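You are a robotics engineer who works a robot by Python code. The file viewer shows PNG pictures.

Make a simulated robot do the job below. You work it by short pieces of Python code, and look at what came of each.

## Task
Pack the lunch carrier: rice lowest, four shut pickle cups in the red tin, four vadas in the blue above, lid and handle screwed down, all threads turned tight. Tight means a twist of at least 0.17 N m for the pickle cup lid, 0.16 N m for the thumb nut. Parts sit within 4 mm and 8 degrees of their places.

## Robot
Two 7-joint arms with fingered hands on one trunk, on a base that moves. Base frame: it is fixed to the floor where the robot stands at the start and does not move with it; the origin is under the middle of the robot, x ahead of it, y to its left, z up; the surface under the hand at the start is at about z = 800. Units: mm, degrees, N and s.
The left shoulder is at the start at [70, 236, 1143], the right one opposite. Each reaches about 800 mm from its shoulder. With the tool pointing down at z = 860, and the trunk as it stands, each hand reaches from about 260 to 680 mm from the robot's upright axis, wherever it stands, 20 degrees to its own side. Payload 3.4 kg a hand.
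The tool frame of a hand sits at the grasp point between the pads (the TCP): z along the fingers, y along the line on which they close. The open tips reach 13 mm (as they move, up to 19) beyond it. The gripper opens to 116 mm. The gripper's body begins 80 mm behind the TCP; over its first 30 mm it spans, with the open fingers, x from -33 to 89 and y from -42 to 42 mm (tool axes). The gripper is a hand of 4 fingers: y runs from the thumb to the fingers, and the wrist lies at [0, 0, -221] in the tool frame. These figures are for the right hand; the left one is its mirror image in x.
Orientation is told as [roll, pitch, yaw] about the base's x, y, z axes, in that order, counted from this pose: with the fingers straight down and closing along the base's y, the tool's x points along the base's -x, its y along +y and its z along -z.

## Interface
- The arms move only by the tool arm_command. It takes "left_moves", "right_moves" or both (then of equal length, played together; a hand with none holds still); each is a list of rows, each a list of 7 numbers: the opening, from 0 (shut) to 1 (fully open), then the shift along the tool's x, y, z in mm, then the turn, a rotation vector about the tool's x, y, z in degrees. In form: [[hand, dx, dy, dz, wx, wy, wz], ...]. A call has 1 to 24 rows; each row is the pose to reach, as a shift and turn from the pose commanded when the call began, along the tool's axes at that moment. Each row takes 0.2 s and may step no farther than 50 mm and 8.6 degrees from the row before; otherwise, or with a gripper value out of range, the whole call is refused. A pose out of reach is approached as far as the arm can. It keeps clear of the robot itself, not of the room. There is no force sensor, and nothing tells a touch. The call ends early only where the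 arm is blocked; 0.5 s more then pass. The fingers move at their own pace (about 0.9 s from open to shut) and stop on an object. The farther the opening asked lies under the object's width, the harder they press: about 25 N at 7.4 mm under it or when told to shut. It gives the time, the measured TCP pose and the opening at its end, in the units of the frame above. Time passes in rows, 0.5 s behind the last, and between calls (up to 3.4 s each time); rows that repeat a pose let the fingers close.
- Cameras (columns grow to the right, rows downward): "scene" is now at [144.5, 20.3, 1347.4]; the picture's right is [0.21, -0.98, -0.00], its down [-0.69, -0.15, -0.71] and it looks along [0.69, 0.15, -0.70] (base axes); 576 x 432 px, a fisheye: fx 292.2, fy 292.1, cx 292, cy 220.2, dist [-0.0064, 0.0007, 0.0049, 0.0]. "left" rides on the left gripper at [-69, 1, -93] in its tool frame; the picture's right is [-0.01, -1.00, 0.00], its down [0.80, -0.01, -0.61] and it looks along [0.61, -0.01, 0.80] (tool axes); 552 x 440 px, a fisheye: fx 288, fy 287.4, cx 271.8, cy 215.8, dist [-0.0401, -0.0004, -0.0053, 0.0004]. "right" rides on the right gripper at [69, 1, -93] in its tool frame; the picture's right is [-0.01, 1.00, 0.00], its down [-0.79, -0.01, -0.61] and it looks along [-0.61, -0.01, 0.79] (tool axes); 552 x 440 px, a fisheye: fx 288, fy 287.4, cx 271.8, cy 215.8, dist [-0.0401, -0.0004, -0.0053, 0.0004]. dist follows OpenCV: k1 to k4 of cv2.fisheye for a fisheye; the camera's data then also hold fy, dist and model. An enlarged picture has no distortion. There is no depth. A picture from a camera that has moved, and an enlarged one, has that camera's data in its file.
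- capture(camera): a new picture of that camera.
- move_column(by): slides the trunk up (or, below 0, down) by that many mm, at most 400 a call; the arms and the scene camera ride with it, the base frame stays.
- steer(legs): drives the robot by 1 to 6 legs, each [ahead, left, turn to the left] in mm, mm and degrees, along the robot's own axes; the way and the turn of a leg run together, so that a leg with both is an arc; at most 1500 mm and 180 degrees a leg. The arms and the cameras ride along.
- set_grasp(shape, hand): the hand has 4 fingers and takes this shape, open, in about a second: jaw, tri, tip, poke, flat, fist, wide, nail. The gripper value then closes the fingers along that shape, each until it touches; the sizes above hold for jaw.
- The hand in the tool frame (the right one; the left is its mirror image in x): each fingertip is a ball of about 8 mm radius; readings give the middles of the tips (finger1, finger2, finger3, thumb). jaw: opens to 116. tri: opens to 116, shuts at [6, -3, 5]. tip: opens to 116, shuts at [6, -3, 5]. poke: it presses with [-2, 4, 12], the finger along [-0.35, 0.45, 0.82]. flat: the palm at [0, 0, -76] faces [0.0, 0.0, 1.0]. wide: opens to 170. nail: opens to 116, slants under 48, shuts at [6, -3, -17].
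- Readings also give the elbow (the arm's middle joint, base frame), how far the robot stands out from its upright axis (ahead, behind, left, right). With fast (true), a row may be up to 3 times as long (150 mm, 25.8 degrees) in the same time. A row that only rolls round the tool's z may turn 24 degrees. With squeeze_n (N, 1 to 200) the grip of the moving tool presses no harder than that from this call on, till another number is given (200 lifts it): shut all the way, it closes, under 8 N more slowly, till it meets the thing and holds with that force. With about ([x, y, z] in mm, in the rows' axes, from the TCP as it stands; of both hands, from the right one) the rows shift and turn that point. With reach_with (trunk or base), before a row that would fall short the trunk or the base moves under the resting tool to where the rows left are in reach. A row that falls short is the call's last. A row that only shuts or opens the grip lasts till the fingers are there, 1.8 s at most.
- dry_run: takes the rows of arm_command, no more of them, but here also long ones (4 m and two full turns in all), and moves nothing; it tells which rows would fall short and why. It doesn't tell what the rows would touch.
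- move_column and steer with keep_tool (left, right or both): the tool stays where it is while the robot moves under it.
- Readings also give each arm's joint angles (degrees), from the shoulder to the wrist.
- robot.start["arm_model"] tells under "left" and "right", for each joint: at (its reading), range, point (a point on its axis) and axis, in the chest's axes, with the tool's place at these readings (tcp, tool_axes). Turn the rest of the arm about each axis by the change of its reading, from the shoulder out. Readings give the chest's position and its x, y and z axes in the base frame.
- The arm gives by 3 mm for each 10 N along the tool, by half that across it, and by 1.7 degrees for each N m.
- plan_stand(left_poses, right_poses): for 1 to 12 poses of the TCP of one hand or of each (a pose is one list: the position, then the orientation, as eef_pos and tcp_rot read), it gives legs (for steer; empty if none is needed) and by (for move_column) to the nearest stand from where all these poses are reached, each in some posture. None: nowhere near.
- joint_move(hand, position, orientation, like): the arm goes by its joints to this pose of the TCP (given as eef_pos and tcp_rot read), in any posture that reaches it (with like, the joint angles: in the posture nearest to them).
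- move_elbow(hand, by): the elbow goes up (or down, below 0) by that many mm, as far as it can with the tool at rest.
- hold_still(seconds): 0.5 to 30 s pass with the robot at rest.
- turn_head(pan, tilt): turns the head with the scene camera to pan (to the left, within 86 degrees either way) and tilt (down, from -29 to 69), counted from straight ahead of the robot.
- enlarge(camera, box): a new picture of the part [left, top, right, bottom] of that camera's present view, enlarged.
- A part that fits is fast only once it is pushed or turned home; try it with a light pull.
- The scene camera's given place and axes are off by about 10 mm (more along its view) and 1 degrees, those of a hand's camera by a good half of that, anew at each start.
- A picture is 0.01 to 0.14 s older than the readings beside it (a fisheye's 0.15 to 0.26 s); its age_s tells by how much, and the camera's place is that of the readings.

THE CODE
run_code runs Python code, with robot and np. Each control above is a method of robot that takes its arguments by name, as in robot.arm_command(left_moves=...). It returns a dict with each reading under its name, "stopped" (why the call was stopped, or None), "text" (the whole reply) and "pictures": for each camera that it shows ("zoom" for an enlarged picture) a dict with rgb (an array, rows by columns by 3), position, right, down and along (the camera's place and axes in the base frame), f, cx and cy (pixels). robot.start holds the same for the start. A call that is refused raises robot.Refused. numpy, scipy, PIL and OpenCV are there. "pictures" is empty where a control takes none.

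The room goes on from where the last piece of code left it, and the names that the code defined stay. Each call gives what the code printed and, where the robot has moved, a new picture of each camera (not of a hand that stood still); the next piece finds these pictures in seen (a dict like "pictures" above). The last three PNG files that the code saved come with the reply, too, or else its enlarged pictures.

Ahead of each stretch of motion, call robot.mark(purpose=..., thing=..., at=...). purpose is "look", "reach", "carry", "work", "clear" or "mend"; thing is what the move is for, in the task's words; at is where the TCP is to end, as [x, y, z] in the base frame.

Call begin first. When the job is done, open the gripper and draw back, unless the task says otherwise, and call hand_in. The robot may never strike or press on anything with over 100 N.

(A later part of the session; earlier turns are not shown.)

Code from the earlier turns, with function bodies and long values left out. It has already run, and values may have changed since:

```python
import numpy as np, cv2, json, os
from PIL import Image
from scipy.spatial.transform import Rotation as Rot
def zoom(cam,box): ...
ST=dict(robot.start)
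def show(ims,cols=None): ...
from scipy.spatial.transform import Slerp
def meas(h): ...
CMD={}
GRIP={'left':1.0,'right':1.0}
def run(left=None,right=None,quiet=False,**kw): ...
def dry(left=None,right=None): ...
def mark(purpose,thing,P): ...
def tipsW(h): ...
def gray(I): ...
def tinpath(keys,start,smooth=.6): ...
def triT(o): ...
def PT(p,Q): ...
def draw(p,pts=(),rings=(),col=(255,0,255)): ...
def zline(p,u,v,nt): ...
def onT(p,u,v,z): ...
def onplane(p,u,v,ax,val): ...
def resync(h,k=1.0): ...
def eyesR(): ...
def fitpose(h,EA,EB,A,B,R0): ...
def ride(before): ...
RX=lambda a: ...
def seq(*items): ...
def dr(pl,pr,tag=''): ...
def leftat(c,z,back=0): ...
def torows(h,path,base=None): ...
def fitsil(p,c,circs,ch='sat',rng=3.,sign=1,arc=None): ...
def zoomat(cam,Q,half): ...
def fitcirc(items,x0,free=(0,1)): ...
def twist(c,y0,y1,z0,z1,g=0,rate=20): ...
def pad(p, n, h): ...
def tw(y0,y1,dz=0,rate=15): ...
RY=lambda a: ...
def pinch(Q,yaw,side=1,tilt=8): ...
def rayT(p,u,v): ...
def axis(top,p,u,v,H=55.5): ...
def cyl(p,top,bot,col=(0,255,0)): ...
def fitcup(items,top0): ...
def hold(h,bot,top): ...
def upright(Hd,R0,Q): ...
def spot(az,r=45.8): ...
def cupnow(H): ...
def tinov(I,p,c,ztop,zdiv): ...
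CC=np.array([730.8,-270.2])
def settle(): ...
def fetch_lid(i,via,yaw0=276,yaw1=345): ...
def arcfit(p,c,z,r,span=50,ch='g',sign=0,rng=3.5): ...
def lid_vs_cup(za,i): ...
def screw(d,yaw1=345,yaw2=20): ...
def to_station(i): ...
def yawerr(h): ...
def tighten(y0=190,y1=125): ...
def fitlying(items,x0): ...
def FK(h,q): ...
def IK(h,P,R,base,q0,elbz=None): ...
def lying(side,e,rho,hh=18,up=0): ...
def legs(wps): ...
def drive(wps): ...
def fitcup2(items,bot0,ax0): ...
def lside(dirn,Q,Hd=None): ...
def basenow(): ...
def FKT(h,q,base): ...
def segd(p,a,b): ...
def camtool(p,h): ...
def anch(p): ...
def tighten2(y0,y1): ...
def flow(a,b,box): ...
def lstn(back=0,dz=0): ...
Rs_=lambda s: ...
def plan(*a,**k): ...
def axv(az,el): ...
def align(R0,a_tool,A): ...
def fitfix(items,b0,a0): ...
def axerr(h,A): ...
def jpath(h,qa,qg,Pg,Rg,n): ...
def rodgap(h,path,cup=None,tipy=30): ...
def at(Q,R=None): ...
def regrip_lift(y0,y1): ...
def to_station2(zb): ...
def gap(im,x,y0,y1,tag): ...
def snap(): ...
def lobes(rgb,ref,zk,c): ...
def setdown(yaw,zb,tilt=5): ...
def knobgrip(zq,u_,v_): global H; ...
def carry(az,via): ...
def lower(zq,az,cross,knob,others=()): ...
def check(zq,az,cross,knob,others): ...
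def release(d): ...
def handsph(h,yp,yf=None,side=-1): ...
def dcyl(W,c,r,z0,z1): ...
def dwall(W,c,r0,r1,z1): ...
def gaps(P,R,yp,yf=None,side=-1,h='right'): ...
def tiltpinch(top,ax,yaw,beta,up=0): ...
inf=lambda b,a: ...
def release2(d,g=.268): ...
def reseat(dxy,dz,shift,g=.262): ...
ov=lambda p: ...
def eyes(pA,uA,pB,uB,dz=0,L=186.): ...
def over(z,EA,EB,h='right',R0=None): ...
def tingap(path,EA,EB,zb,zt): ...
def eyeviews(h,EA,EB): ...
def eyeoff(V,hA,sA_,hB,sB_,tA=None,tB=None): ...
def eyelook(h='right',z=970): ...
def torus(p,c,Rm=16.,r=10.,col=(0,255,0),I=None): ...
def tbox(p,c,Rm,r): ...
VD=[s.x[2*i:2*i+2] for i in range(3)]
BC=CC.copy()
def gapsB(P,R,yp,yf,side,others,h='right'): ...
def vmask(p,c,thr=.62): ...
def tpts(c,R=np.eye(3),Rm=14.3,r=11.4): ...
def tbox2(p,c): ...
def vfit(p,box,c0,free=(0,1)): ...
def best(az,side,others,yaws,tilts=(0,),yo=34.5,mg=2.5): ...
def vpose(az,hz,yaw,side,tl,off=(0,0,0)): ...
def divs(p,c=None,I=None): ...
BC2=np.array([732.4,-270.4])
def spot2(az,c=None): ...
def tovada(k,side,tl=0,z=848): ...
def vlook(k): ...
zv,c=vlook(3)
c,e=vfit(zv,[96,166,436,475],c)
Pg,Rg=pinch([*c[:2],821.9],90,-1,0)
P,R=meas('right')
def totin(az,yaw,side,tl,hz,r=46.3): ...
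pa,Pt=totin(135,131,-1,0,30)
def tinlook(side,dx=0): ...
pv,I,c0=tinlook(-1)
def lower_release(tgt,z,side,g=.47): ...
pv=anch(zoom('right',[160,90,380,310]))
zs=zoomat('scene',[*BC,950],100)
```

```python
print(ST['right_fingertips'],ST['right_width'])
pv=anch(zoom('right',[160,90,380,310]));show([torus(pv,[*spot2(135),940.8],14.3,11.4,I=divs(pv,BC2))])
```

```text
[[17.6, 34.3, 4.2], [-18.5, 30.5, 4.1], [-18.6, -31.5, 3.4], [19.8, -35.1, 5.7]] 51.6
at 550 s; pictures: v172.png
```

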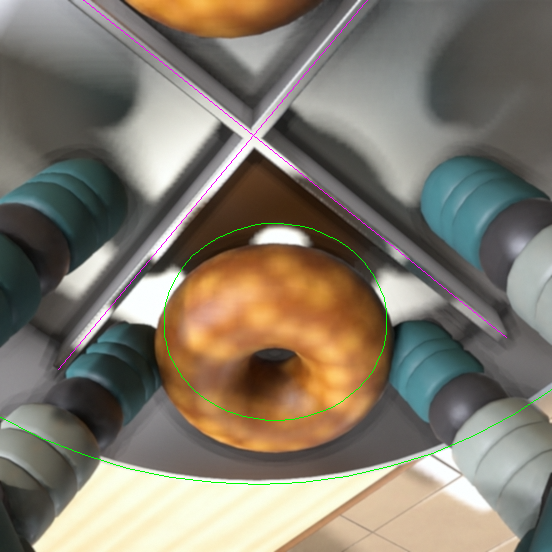

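```python
P,R=CMD['right'];Pm,Rm=meas('right')
BC=BC2.copy()
print(gapsB(Pm,Rm,31,35,-1,[spot2(315)]),gapsB(Pm,Rm,37,38,-1,[spot2(315)]))
run(right=[(P,R,.52)])
print(ST['right_fingertips'],ST['right_width'])
pv=anch(zoom('right',[160,90,380,310]));zs=zoomat('scene',[*BC,950],100)
show([torus(pv,[*spot2(135),940.8],14.3,11.4,I=divs(pv,BC2)),zs['rgb']])
```

```text
{'wall': 7.0, 'rod': 9.8, 'div': 4.3, 'vada': 27.3} {'wall': 3.2, 'rod': 9.3, 'div': 2.6, 'vada': 28.7}
right at [ 712.4 -252.8  957.6] [-1.000e-01 -2.000e-01  1.308e+02] err [ 0.5 -1.5 -0.7] [ 0.22  0.06 -0.2 ] w 58.8 j [86, 13, -85, 75, -95, 92, 20]
[[18.8, 38.3, 4.8], [-19.3, 36.3, 3.4], [-18.3, -35.1, 4.0], [19.3, -38.7, 5.3]] 58.8
at 551 s; pictures: scene, right, v173.png
```

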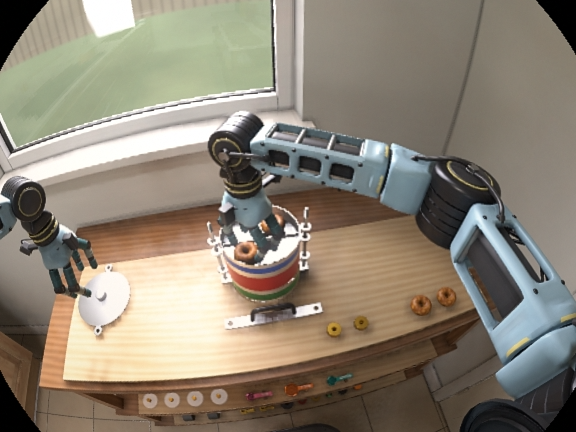

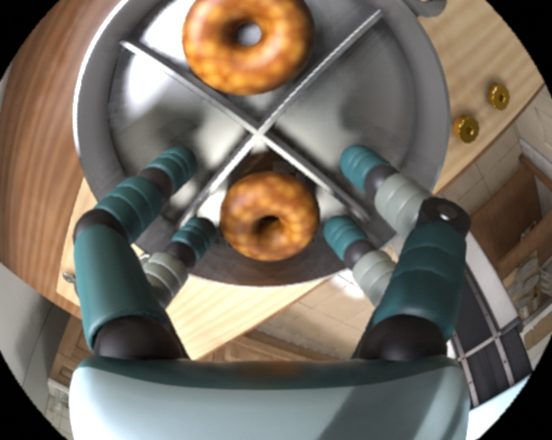

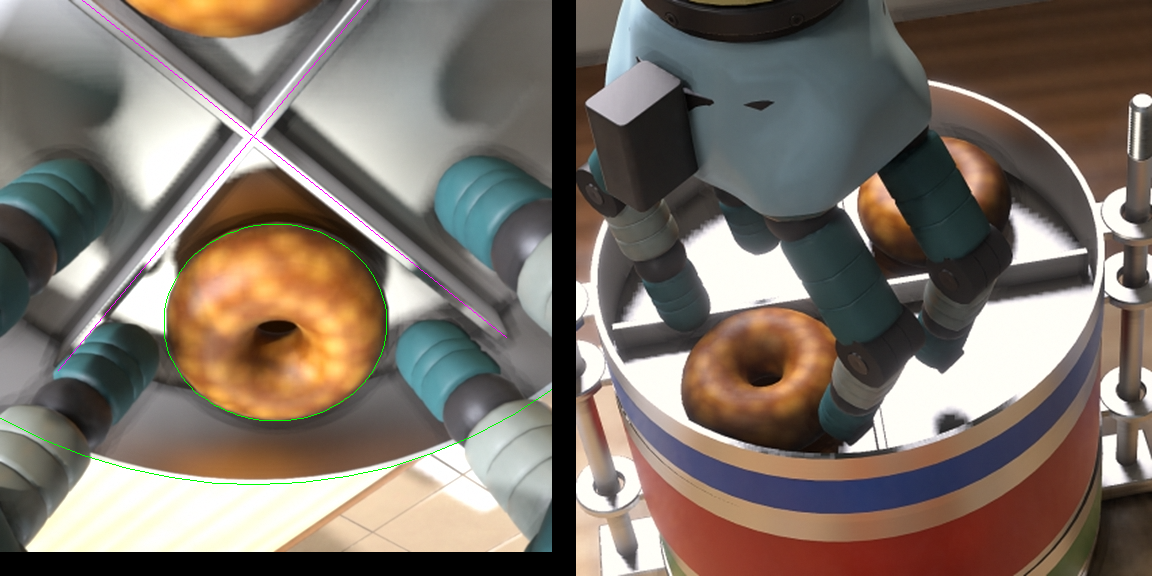

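```python
V315=np.array([762.8,-301.3]);V135=spot2(135)
def best2(az,side,others,yaws,tilts,yp,yf,mg=2.8):
    out=[]
    for yaw in yaws:
        for tl in tilts:
            for hz in np.arange(8,30,1.):
                P,R=pinch([*(spot(az,46.1)-CC+BC2),941+hz],yaw,side,tl)
                g1=gapsB(P,R,30.2,24,side,others);g2=gapsB(P,R,yp,yf,side,others)
                g={k:min(g1[k],g2[k]) for k in g1}
                if min(g['div'],g['vada'],g['wall'])>=mg:
                    if g['rod']>=5: out.append((hz,-min(g.values()),yaw,tl,g))
                    break
    out.sort(key=lambda o:(o[0],o[1]));return out[:6]
for o in best2(225,1,[V315,V135],range(45,70,2),(0,5,8,10,12,15),35.5,35): print(o)
print()
for o in best2(45,-1,[V315,V135,spot2(225)],range(45,70,2),(0,5,8,10,12,15),36,38): print(o)
```

```text
(np.float64(18.0), -3.2, 55, 12, {'wall': 4.5, 'rod': 5.4, 'div': 8.3, 'vada': 3.2})
(np.float64(18.0), -3.2, 57, 12, {'wall': 3.7, 'rod': 7.5, 'div': 8.2, 'vada': 3.2})
(np.float64(18.0), -2.9, 59, 15, {'wall': 2.9, 'rod': 6.8, 'div': 8.0, 'vada': 5.2})
(np.float64(18.0), -2.8, 59, 12, {'wall': 2.8, 'rod': 9.5, 'div': 8.1, 'vada': 3.4})
(np.float64(19.0), -3.0, 57, 10, {'wall': 3.6, 'rod': 9.5, 'div': 9.3, 'vada': 3.0})
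(np.float64(19.0), -2.9, 53, 10, {'wall': 5.6, 'rod': 5.4, 'div': 9.6, 'vada': 2.9})

(np.float64(18.0), -3.2, 57, 12, {'wall': 3.3, 'rod': 6.1, 'div': 8.1, 'vada': 3.2})
(np.float64(19.0), -3.0, 57, 10, {'wall': 3.3, 'rod': 8.2, 'div': 9.2, 'vada': 3.0})
(np.float64(19.0), -2.9, 55, 10, {'wall': 4.2, 'rod': 6.1, 'div': 9.3, 'vada': 2.9})
(np.float64(21.0), -3.7, 53, 8, {'wall': 5.1, 'rod': 6.6, 'div': 11.6, 'vada': 3.7})
(np.float64(21.0), -3.7, 55, 8, {'wall': 4.2, 'rod': 8.6, 'div': 11.4, 'vada': 3.7})
(np.float64(21.0), -3.2, 57, 8, {'wall': 3.2, 'rod': 10.6, 'div': 11.3, 'vada': 3.7})
at 551 s; pictures: none, as the robot has not moved
```

```python
resync('right')
VD=[v+[1.0,1.5] for v in VD]
pa,Ph=tovada(1,1,10)
mark('clear','vada',pa[3][0]);run(right=pa[:4],quiet=True)
mark('reach','vada',Ph);run(right=pa[4:])
def vlook(k):
    zv=anch(zoomat('right',[*VD[k][:2],820],45));c0=[*VD[k][:2],820.4]
    m=vmask(zv,c0);ys,xs=np.nonzero(m);box=[xs.min()-2,np.nan,xs.max()+2,ys.max()+1]
    c,e=vfit(zv,box,c0);print(box,c,e);return zv,c
zv,c=vlook(1);zs=zoomat('scene',[*BC,945],100)
show([torus(zv,c,14.3,11.4),zs['rgb']])
```

```text
15 (np.float64(9.0), 'row', 0, 'L', 'part', [-19, -64, -36])
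right at [ 556.4 -577.6  854.4] [  0.2 -10.4  89.9] err [-3.9 -0.  -1.5] [ 0.4   0.2  -0.06] w 64.6 j [63, 88, -85, 119, -92, 66, 28]
[np.int64(134), nan, np.int64(445), np.int64(472)] [ 559.2 -596.1  820.4] [-1.1  1.1  0.5]
at 556 s; pictures: scene, right, v174.png
```

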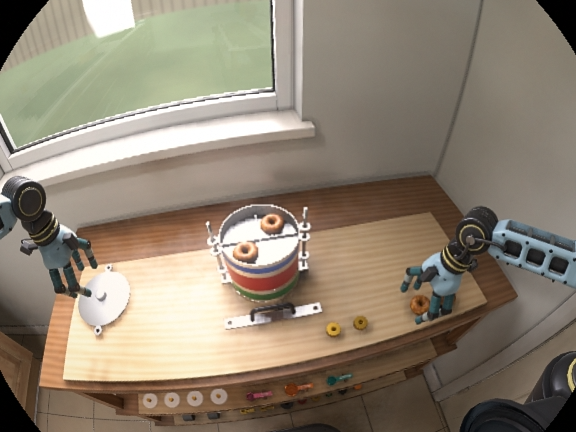

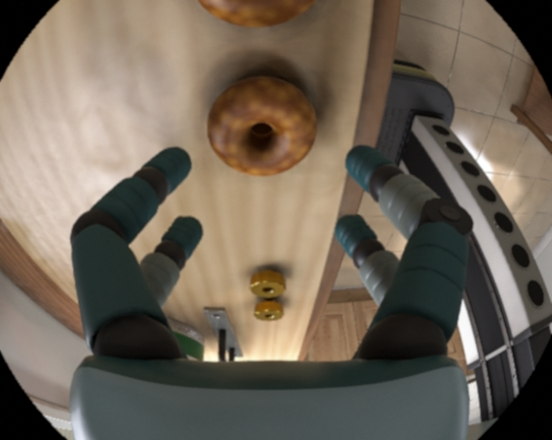

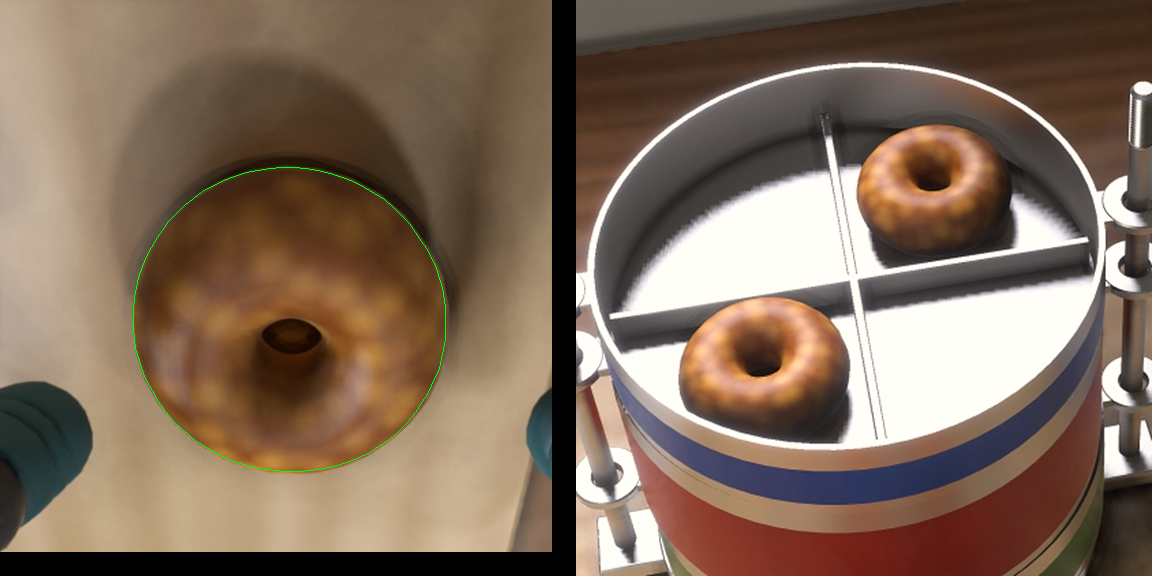

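```python
def vgrab(c,side,tl,z=822.2):
    resync('right');Pg,Rg=pinch([*c[:2],z],90,side,tl)
    mark('reach','vada',Pg)
    run(right=plan('right',[(Pg+[0,0,10],Rg,.56,70),(Pg,Rg,.56,45)],smooth=.3)+[(Pg,Rg,.36)],squeeze_n=10)
    print(tipsW('right').tolist())
    pv=anch(zoom('right',[180,130,360,310] if side<0 else [170,50,370,250]));P,R=meas('right');show([torus(pv,[*(P+R@[19*side,0,4.7])[:2],820.4],14.3,11.4)]);return pv
pv=vgrab(c,1,10)
```

```text
right at [ 561.2 -578.1  830.9] [  0.3 -10.4  89.9] err [2.  0.1 0.8] [ 0.4   0.29 -0.05] w 40.7 j [61, 86, -86, 116, -93, 64, 28]
[[530.6, -595.8, 822.3], [541.1, -558.3, 831.2], [582.5, -558.6, 831.1], [591.5, -596.2, 822.3]]
at 559 s; pictures: scene, right, v175.png
```

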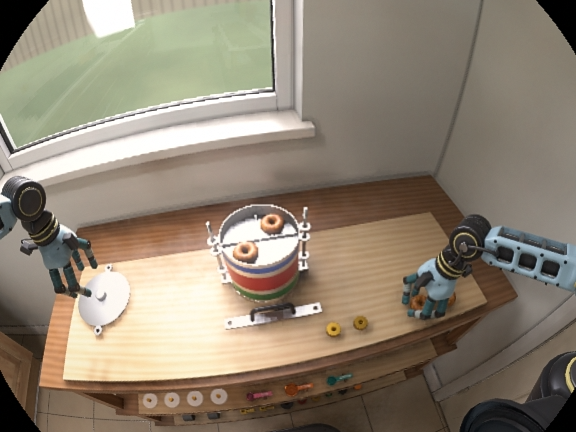

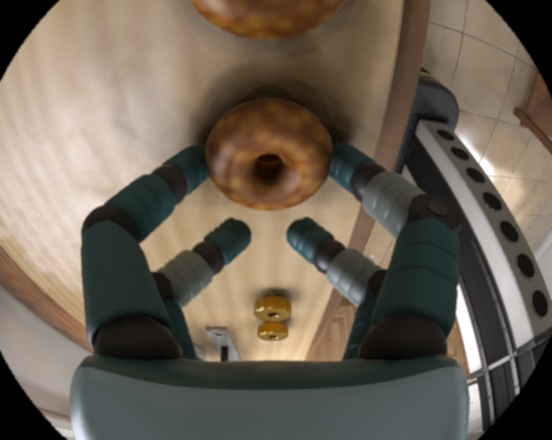

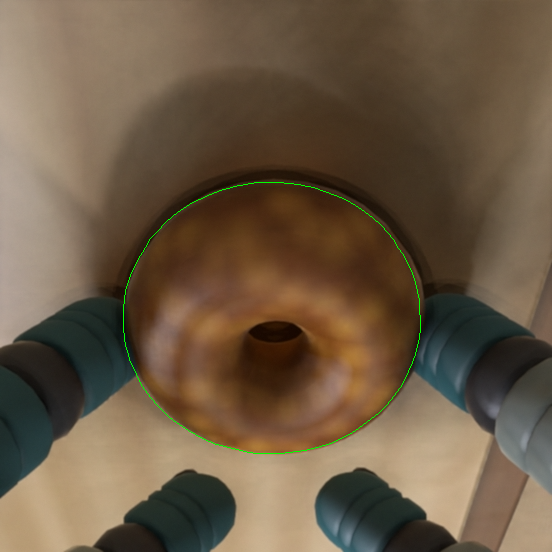

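```python
for hz in (19,34,50,70): print(hz,gapsB(*pinch([*spot2(225),941+hz],57,1,10),30.2,24,1,[V315,V135]))
pa,Pt=totin(225,57,1,10,35)
print([gapsB(p,r,30.2,24,1,[V315,V135])['rod'] for p,r,g in pa])
print(dry(right=pa[:24])['text'][:60])
if min(gapsB(p,r,30.2,24,1,[V315,V135])['rod'] for p,r,g in pa)>8:
    mark('carry','vada',Pt);run(right=pa)
    pv,I,c0=tinlook(1);show([I.resize((1104,1104),Image.LANCZOS)]);print(spot2(225))
```

```text
19 {'wall': 7.4, 'rod': 9.9, 'div': 10.6, 'vada': 4.4}
34 {'wall': 13.7, 'rod': 15.6, 'div': 24.8, 'vada': 18.8}
50 {'wall': 24.7, 'rod': 22.1, 'div': 40.6, 'vada': 34.2}
70 {'wall': 42.7, 'rod': 30.8, 'div': 60.4, 'vada': 52.5}
16 (np.float64(15.1), 'row', 15, 'R', 'part', [19, -56, -36])
[220.3, 219.9, 216.7, 208.9, 189.1, 158.1, 126.9, 94.8, 64.7, 40.8, 31.5, 29.2, 30.2, 24.3, 18.3, 15.8]
16 rows; every row is in reach
right fingertips at the last pose, as now bent (base frame): [[732.0, -36.0, 977.0], [751.0, -2.0, 986.0], [791.0, -11.0, 986.0], [792.0, -50.0, 977.0]]
every row is in reach
right fingertips at the last pose, as 
right at [ 710.1 -287.7  984.1] [  0.4 -10.1  56.8] err [ 0.6  0.6 -0.2] [ 0.3   0.28 -0.13] w 41.8 j [84, 28, -80, 91, -96, 87, 95]
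vada by pinch [ 700.3 -302.6  976.1] [[19.0, 30.5, 5.4], [-18.8, 26.1, 3.7], [-18.7, -25.5, 3.8], [19.3, -30.4, 5.0]]
[ 700.18452261 -302.9546159 ]
at 563 s; pictures: scene, right, v176.png
```

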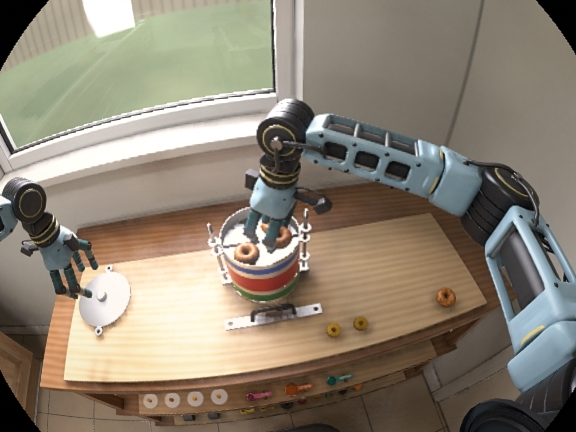

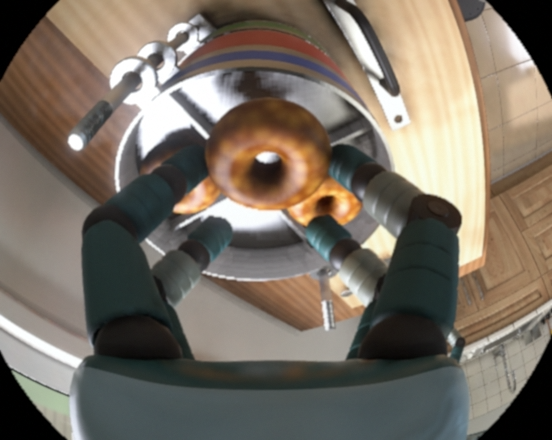

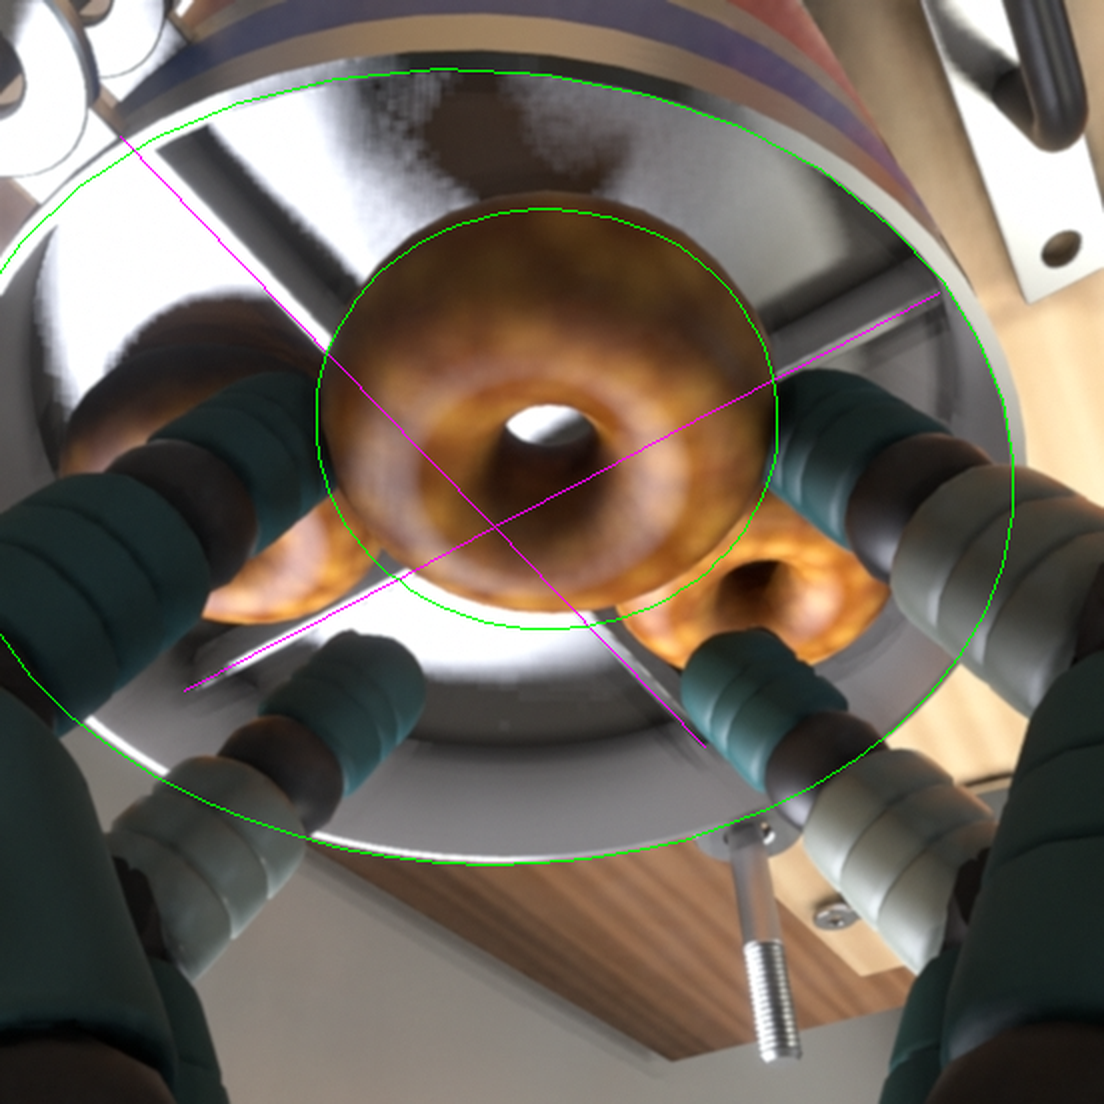

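```python
lower_release([699.2,-302.8],959.8,1,.475)
pv=anch(zoom('right',[150,60,390,300]));zs=zoomat('scene',[*BC,950],100)
show([torus(pv,[*spot2(225),940.8],14.3,11.4,I=divs(pv,BC2)),zs['rgb']]);print(ST['right_fingertips'])
```

```text
right at [ 708.5 -287.8  969.9] [  0.4 -10.1  56.8] err [-0.5  0.   2.1] [ 0.3   0.28 -0.13] w 42.4 j [83, 28, -81, 91, -97, 85, 95]
pinch at [ 698.7 -302.8  961.9]
[[19.6, 35.7, 5.1], [-18.9, 33.8, 5.0], [-19.4, -34.4, 5.1], [18.6, -36.0, 5.4]]
at 566 s; pictures: scene, right, v177.png
```

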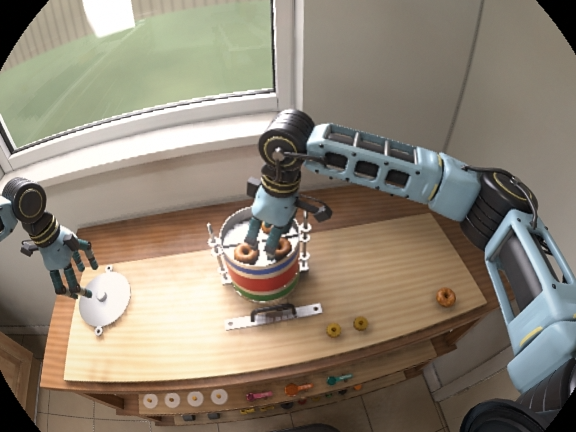

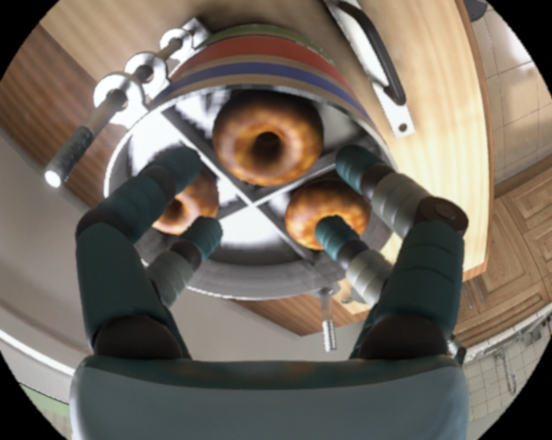

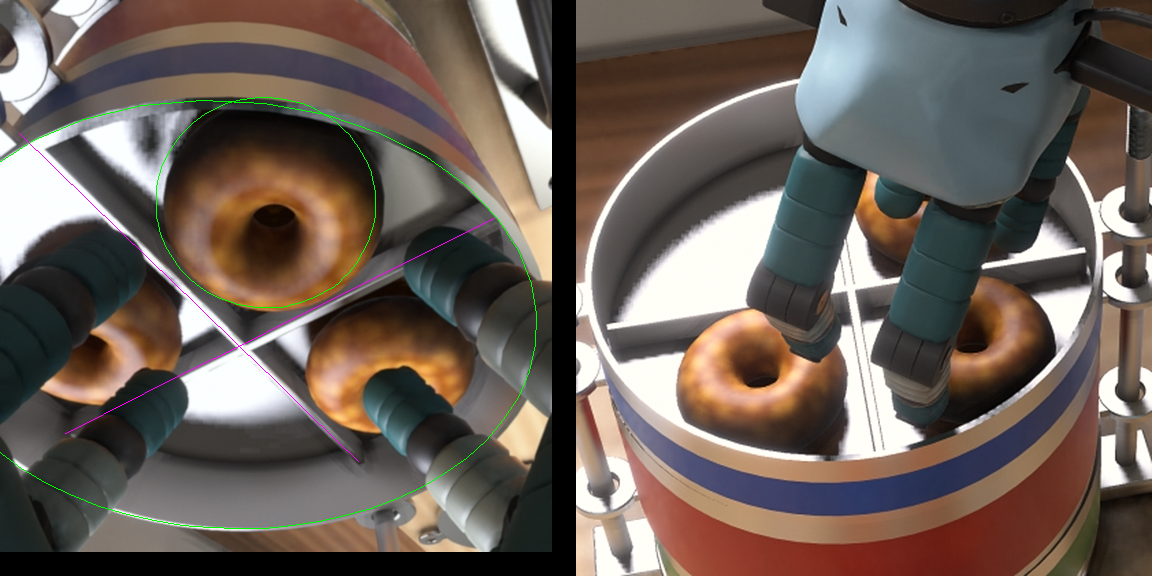

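```python
resync('right')
def tovada(k,side,tl=0,z=848):
    P,R=CMD['right'];Ph,Rh=pinch([*(VD[k][:2]+[1,1]),z],90,side,tl);g=GRIP['right']
    f=lambda s,z:np.r_[P[:2]+(Ph[:2]-P[:2])*s,z];sl=Slerp([0,1],Rot.from_matrix([R,Rh]));fr=lambda s:sl(s).as_matrix()
    path=plan('right',[(P+[0,0,20],R,g,70),(f(0,1018),R,g,180),(f(.1,1045),fr(.15),g,220),(f(.45,1035),fr(.6),.56,240),(Ph+[0,0,60],Rh,.56,240),(Ph,Rh,.56,140)])
    print(len(path),[gapsB(p,r,38,38,side,[])['rod'] for p,r,g in path]);return path,Ph
pa,Ph=tovada(2,-1,10)
mark('clear','vada',pa[3][0]);run(right=pa[:4],quiet=True)
mark('reach','vada',Ph);run(right=pa[4:])
zv,c=vlook(2);zs=zoomat('scene',[*BC,945],100)
show([torus(zv,c,14.3,11.4),zs['rgb']])
```

```text
17 [11.7, 14.6, 18.8, 15.9, 27.0, 30.6, 63.1, 100.0, 134.6, 166.0, 200.0, 230.3, 262.7, 282.6, 286.9, 286.9, 286.9]
right at [ 562.3 -688.7  853.5] [ 0.4  9.6 89.8] err [ 1.6 -0.2 -2.4] [ 0.4   0.39 -0.27] w 64.5 j [68, 90, -89, 114, -108, 75, 28]
[np.int64(95), nan, np.int64(450), np.int64(464)] [ 562.8 -670.6  820.4] [-0.8  0.8  0.2]
at 571 s; pictures: scene, right, v178.png
```

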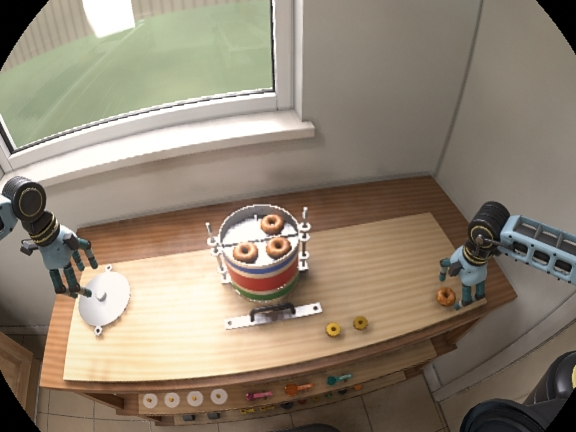

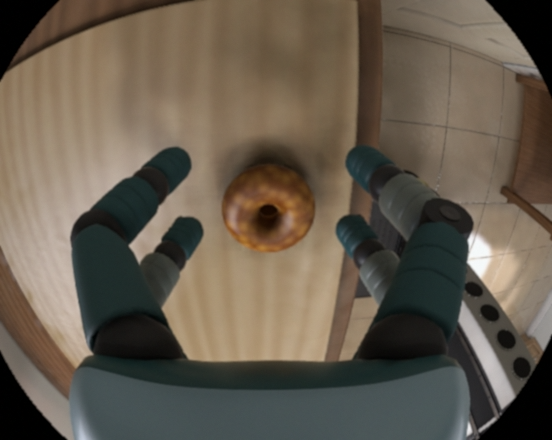

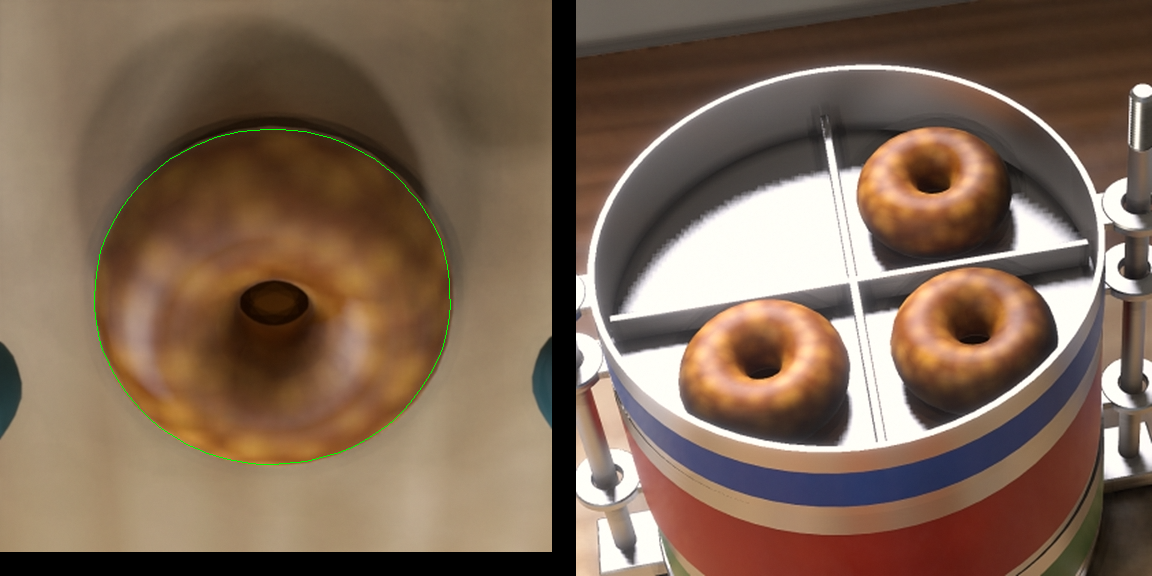

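```python
pv=vgrab(c,-1,10,821.9)
print(IK('right',*pinch([*spot2(45),960],57,-1,10),basenow(),np.array([84,14,-82,66,-98,93,90])))
```

```text
right at [ 561.8 -688.4  830.1] [ 0.4  9.6 89.8] err [-1.   0.   0.3] [ 0.4   0.39 -0.27] w 42.8 j [65, 88, -91, 111, -110, 71, 29]
[[534.2, -708.2, 828.6], [531.1, -670.6, 822.0], [592.6, -670.9, 821.7], [590.8, -708.4, 827.7]]
(array([  93.,   -9., -100.,   33.,  -83.,   96.,   74.]), np.float64(0.0), array([ 530., -401., 1198.]), array([ 776., -221., 1186.]))
at 574 s; pictures: scene, right, v179.png
```

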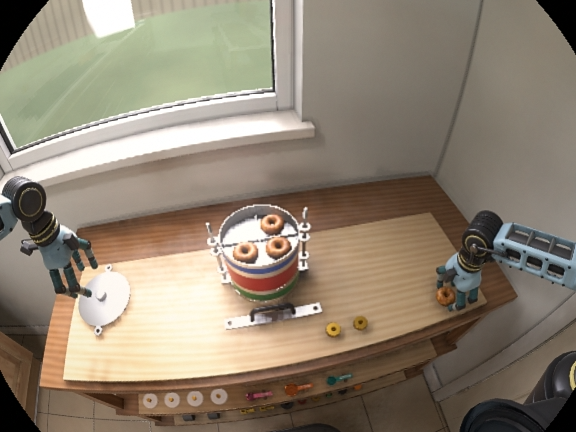

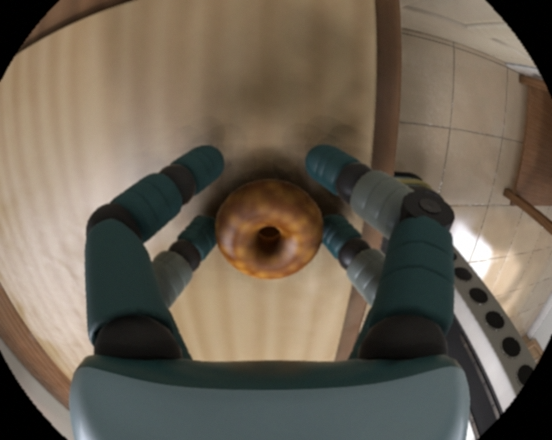

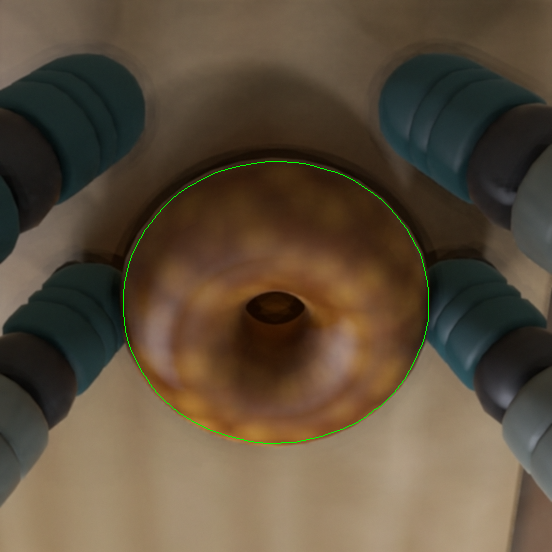

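```python
V225=spot2(225)+[-1,.5];oth=[V315,V135,V225]
pa,Pt=totin(45,57,-1,10,35)
gg=[gapsB(p,r,30.2,28,-1,oth)['rod'] for p,r,g in pa];print(gg)
d_=dry(right=pa[:24])
if min(gg)>8 and 'every row' in d_['text']:
    mark('carry','vada',Pt);run(right=pa)
    pv,I,c0=tinlook(-1);show([I.resize((1104,1104),Image.LANCZOS)]);print(spot2(45))
```

```text
19 (np.float64(13.9), 'row', 18, 'L', 'part', [-19, 56, -36])
[286.2, 285.5, 279.8, 267.9, 246.3, 212.6, 180.3, 155.8, 123.3, 87.5, 50.7, 22.3, 28.1, 38.8, 54.0, 34.8, 23.3, 17.2, 14.6]
19 rows; every row is in reach
right fingertips at the last pose, as now bent (base frame): [[765.0, 10.0, 984.0], [770.0, 47.0, 977.0], [831.0, 33.0, 977.0], [820.0, -3.0, 983.0]]
right at [ 755.1 -253.9  986.4] [ 0.6 10.  57.3] err [-0.2 -1.4  2.1] [0.32 0.5  0.2 ] w 42.4 j [93, -6, -94, 38, -86, 99, 76]
vada by pinch [ 764.7 -238.9  978.5] [[18.7, 28.4, 5.7], [-18.5, 29.9, 5.2], [-19.2, -29.9, 5.0], [19.5, -29.1, 4.2]]
[ 764.61547739 -237.8453841 ]
at 579 s; pictures: scene, right, v180.png
```

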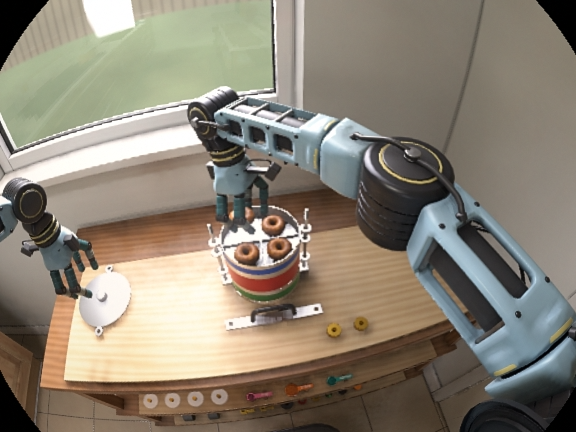

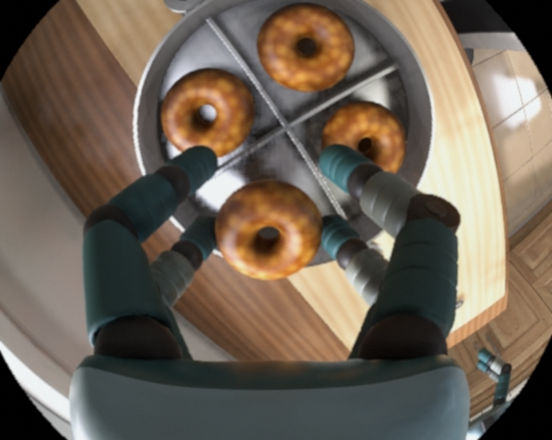

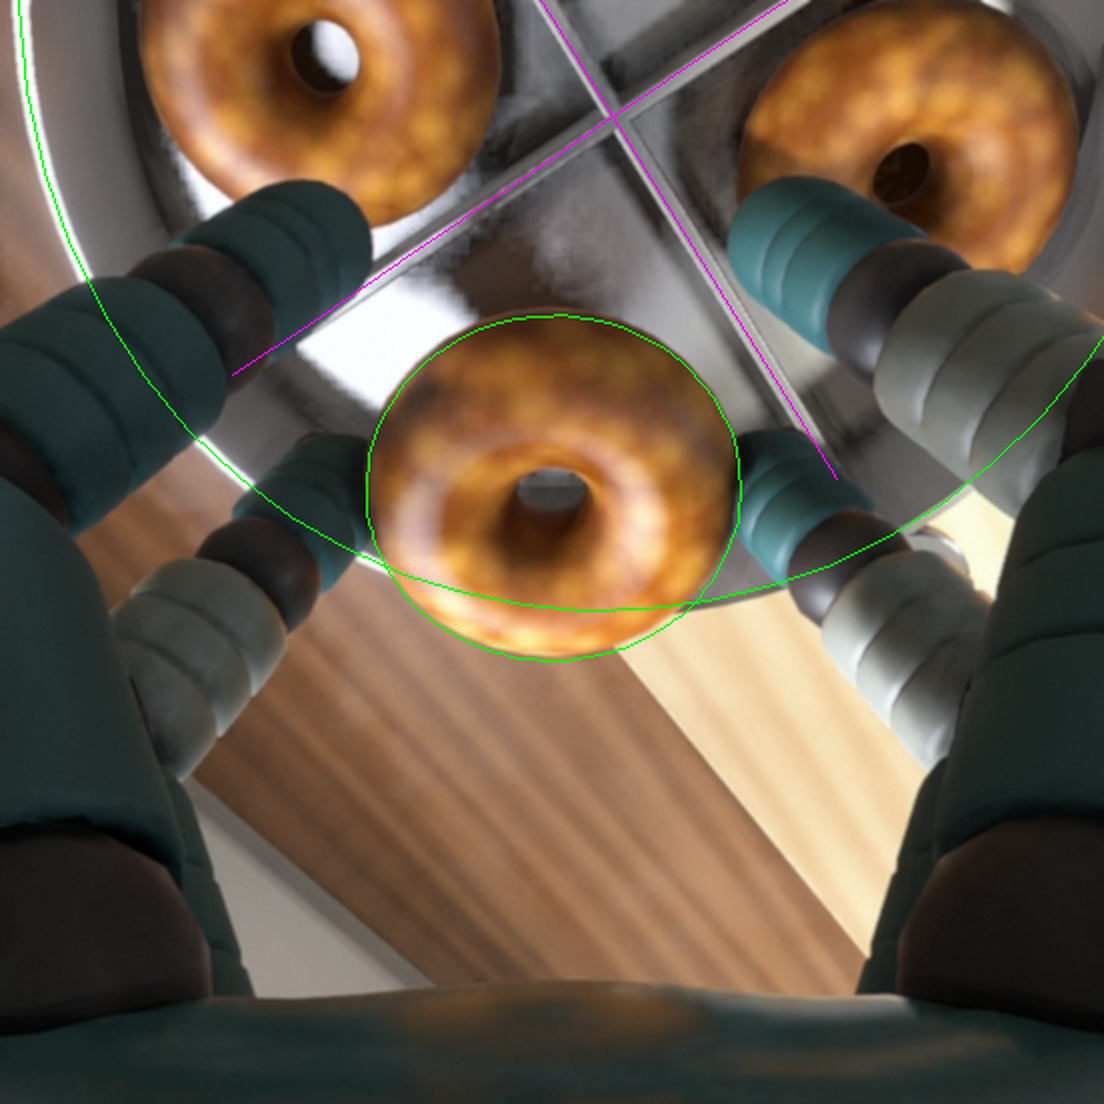

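```python
lower_release([765.0,-237.5],960.3,-1,.52)
pv=anch(zoom('right',[110,0,450,340]));zs=zoomat('scene',[*BC,950],100)
I=divs(pv,BC2)
for az in(45,135,225,315): I=torus(pv,[*spot2(az),940.8],14.3,11.4,I=I)
show([I,zs['rgb']]);print(ST['right_fingertips'])
```

```text
right at [ 754.7 -251.8  967.9] [ 0.6 10.  57.4] err [-0.7  0.8 -0.3] [0.32 0.5  0.3 ] w 42.2 j [92, -7, -95, 37, -87, 98, 76]
pinch at [ 764.3 -236.7  960. ]
[[19.9, 38.2, 5.3], [-19.2, 36.1, 3.8], [-19.9, -35.8, 4.4], [19.3, -38.0, 4.5]]
at 582 s; pictures: scene, right, v181.png
```

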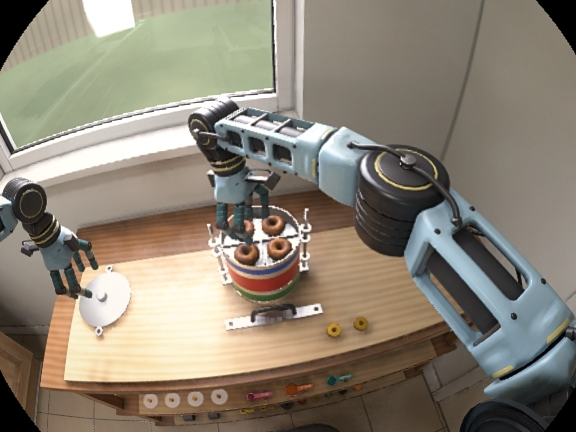

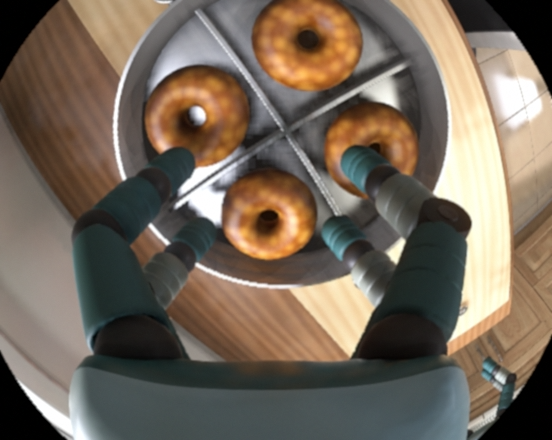

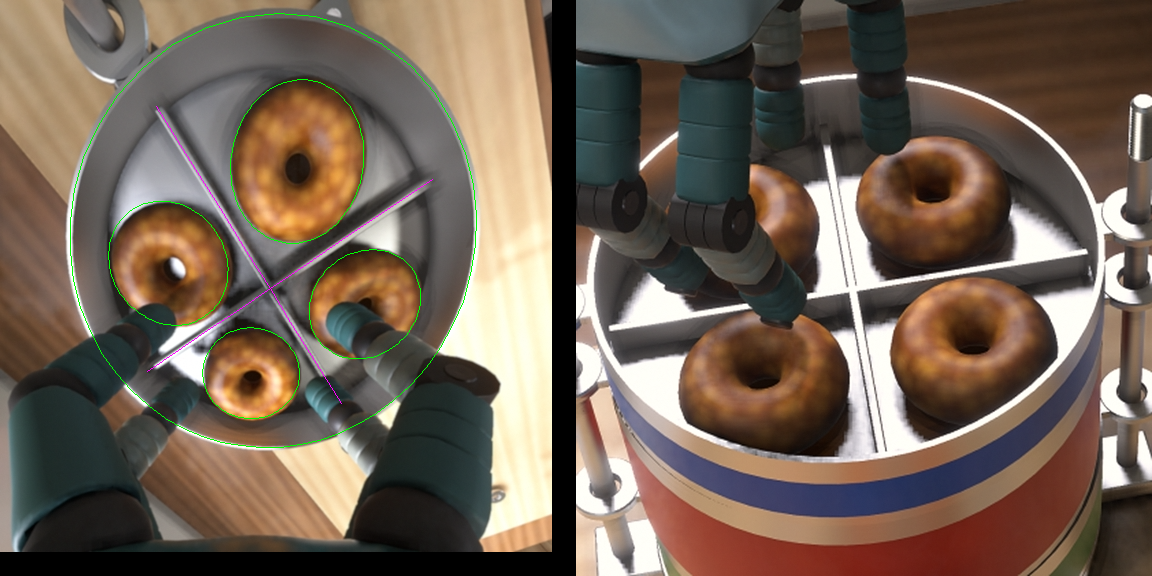

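```python
LC=np.array([718.8,147.6])
a=anch(zoomat('left',[*LC,825],40));b=anch(zoomat('left',[*LC,820],125));c=zoomat('scene',[*LC,822],60);d=zoomat('scene',[616,-271,825],125)
show([draw(a,pts=[[*LC,832]],rings=[([*LC,832],15)]),draw(b,pts=[[625.6,148,819],[809.4,147.2,819]]),c['rgb'],d['rgb']],2)
```

```text
at 582 s; pictures: v182.png
```

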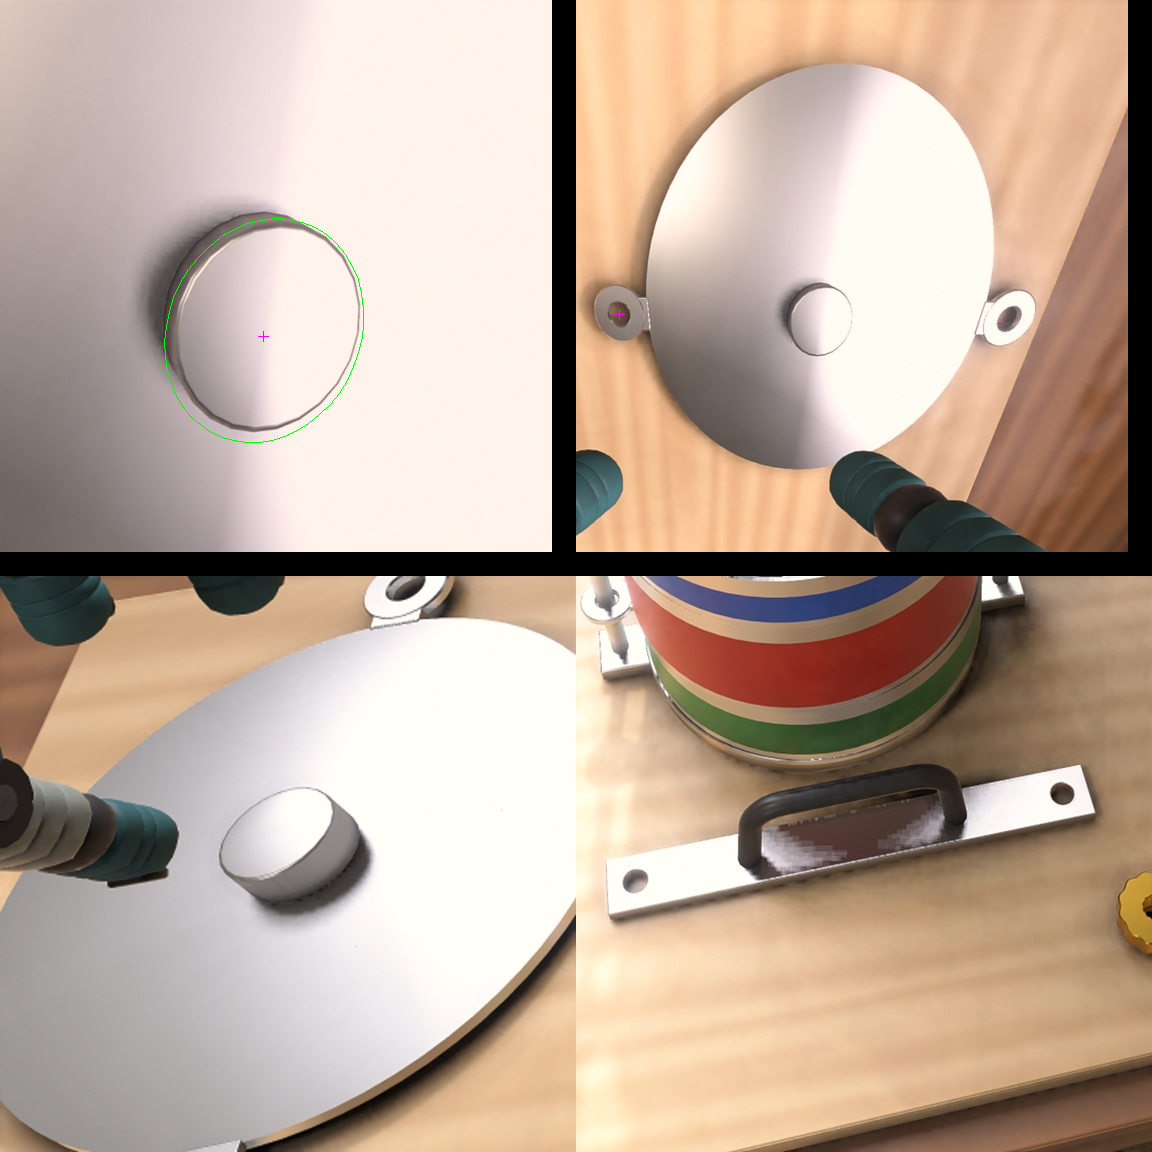

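```python
print('knob top',triT([(a,269,329),(c,276,256)]))
k1=anch(zoomat('left',[625.6,148,819],20));k2=anch(zoomat('left',[809.4,147.2,819],20));s1=zoomat('scene',[625.6,148,819],22);s2=zoomat('scene',[809.4,147.2,819],22);s3=zoomat('scene',[*LC,828],26)
show([k1['rgb'],k2['rgb'],a['rgb'],s1['rgb'],s2['rgb'],s3['rgb']],3)
```

```text
knob top (array([718.8, 149.1, 836.2]), array([0.2, 0.2]))
at 582 s; pictures: v183.png
```

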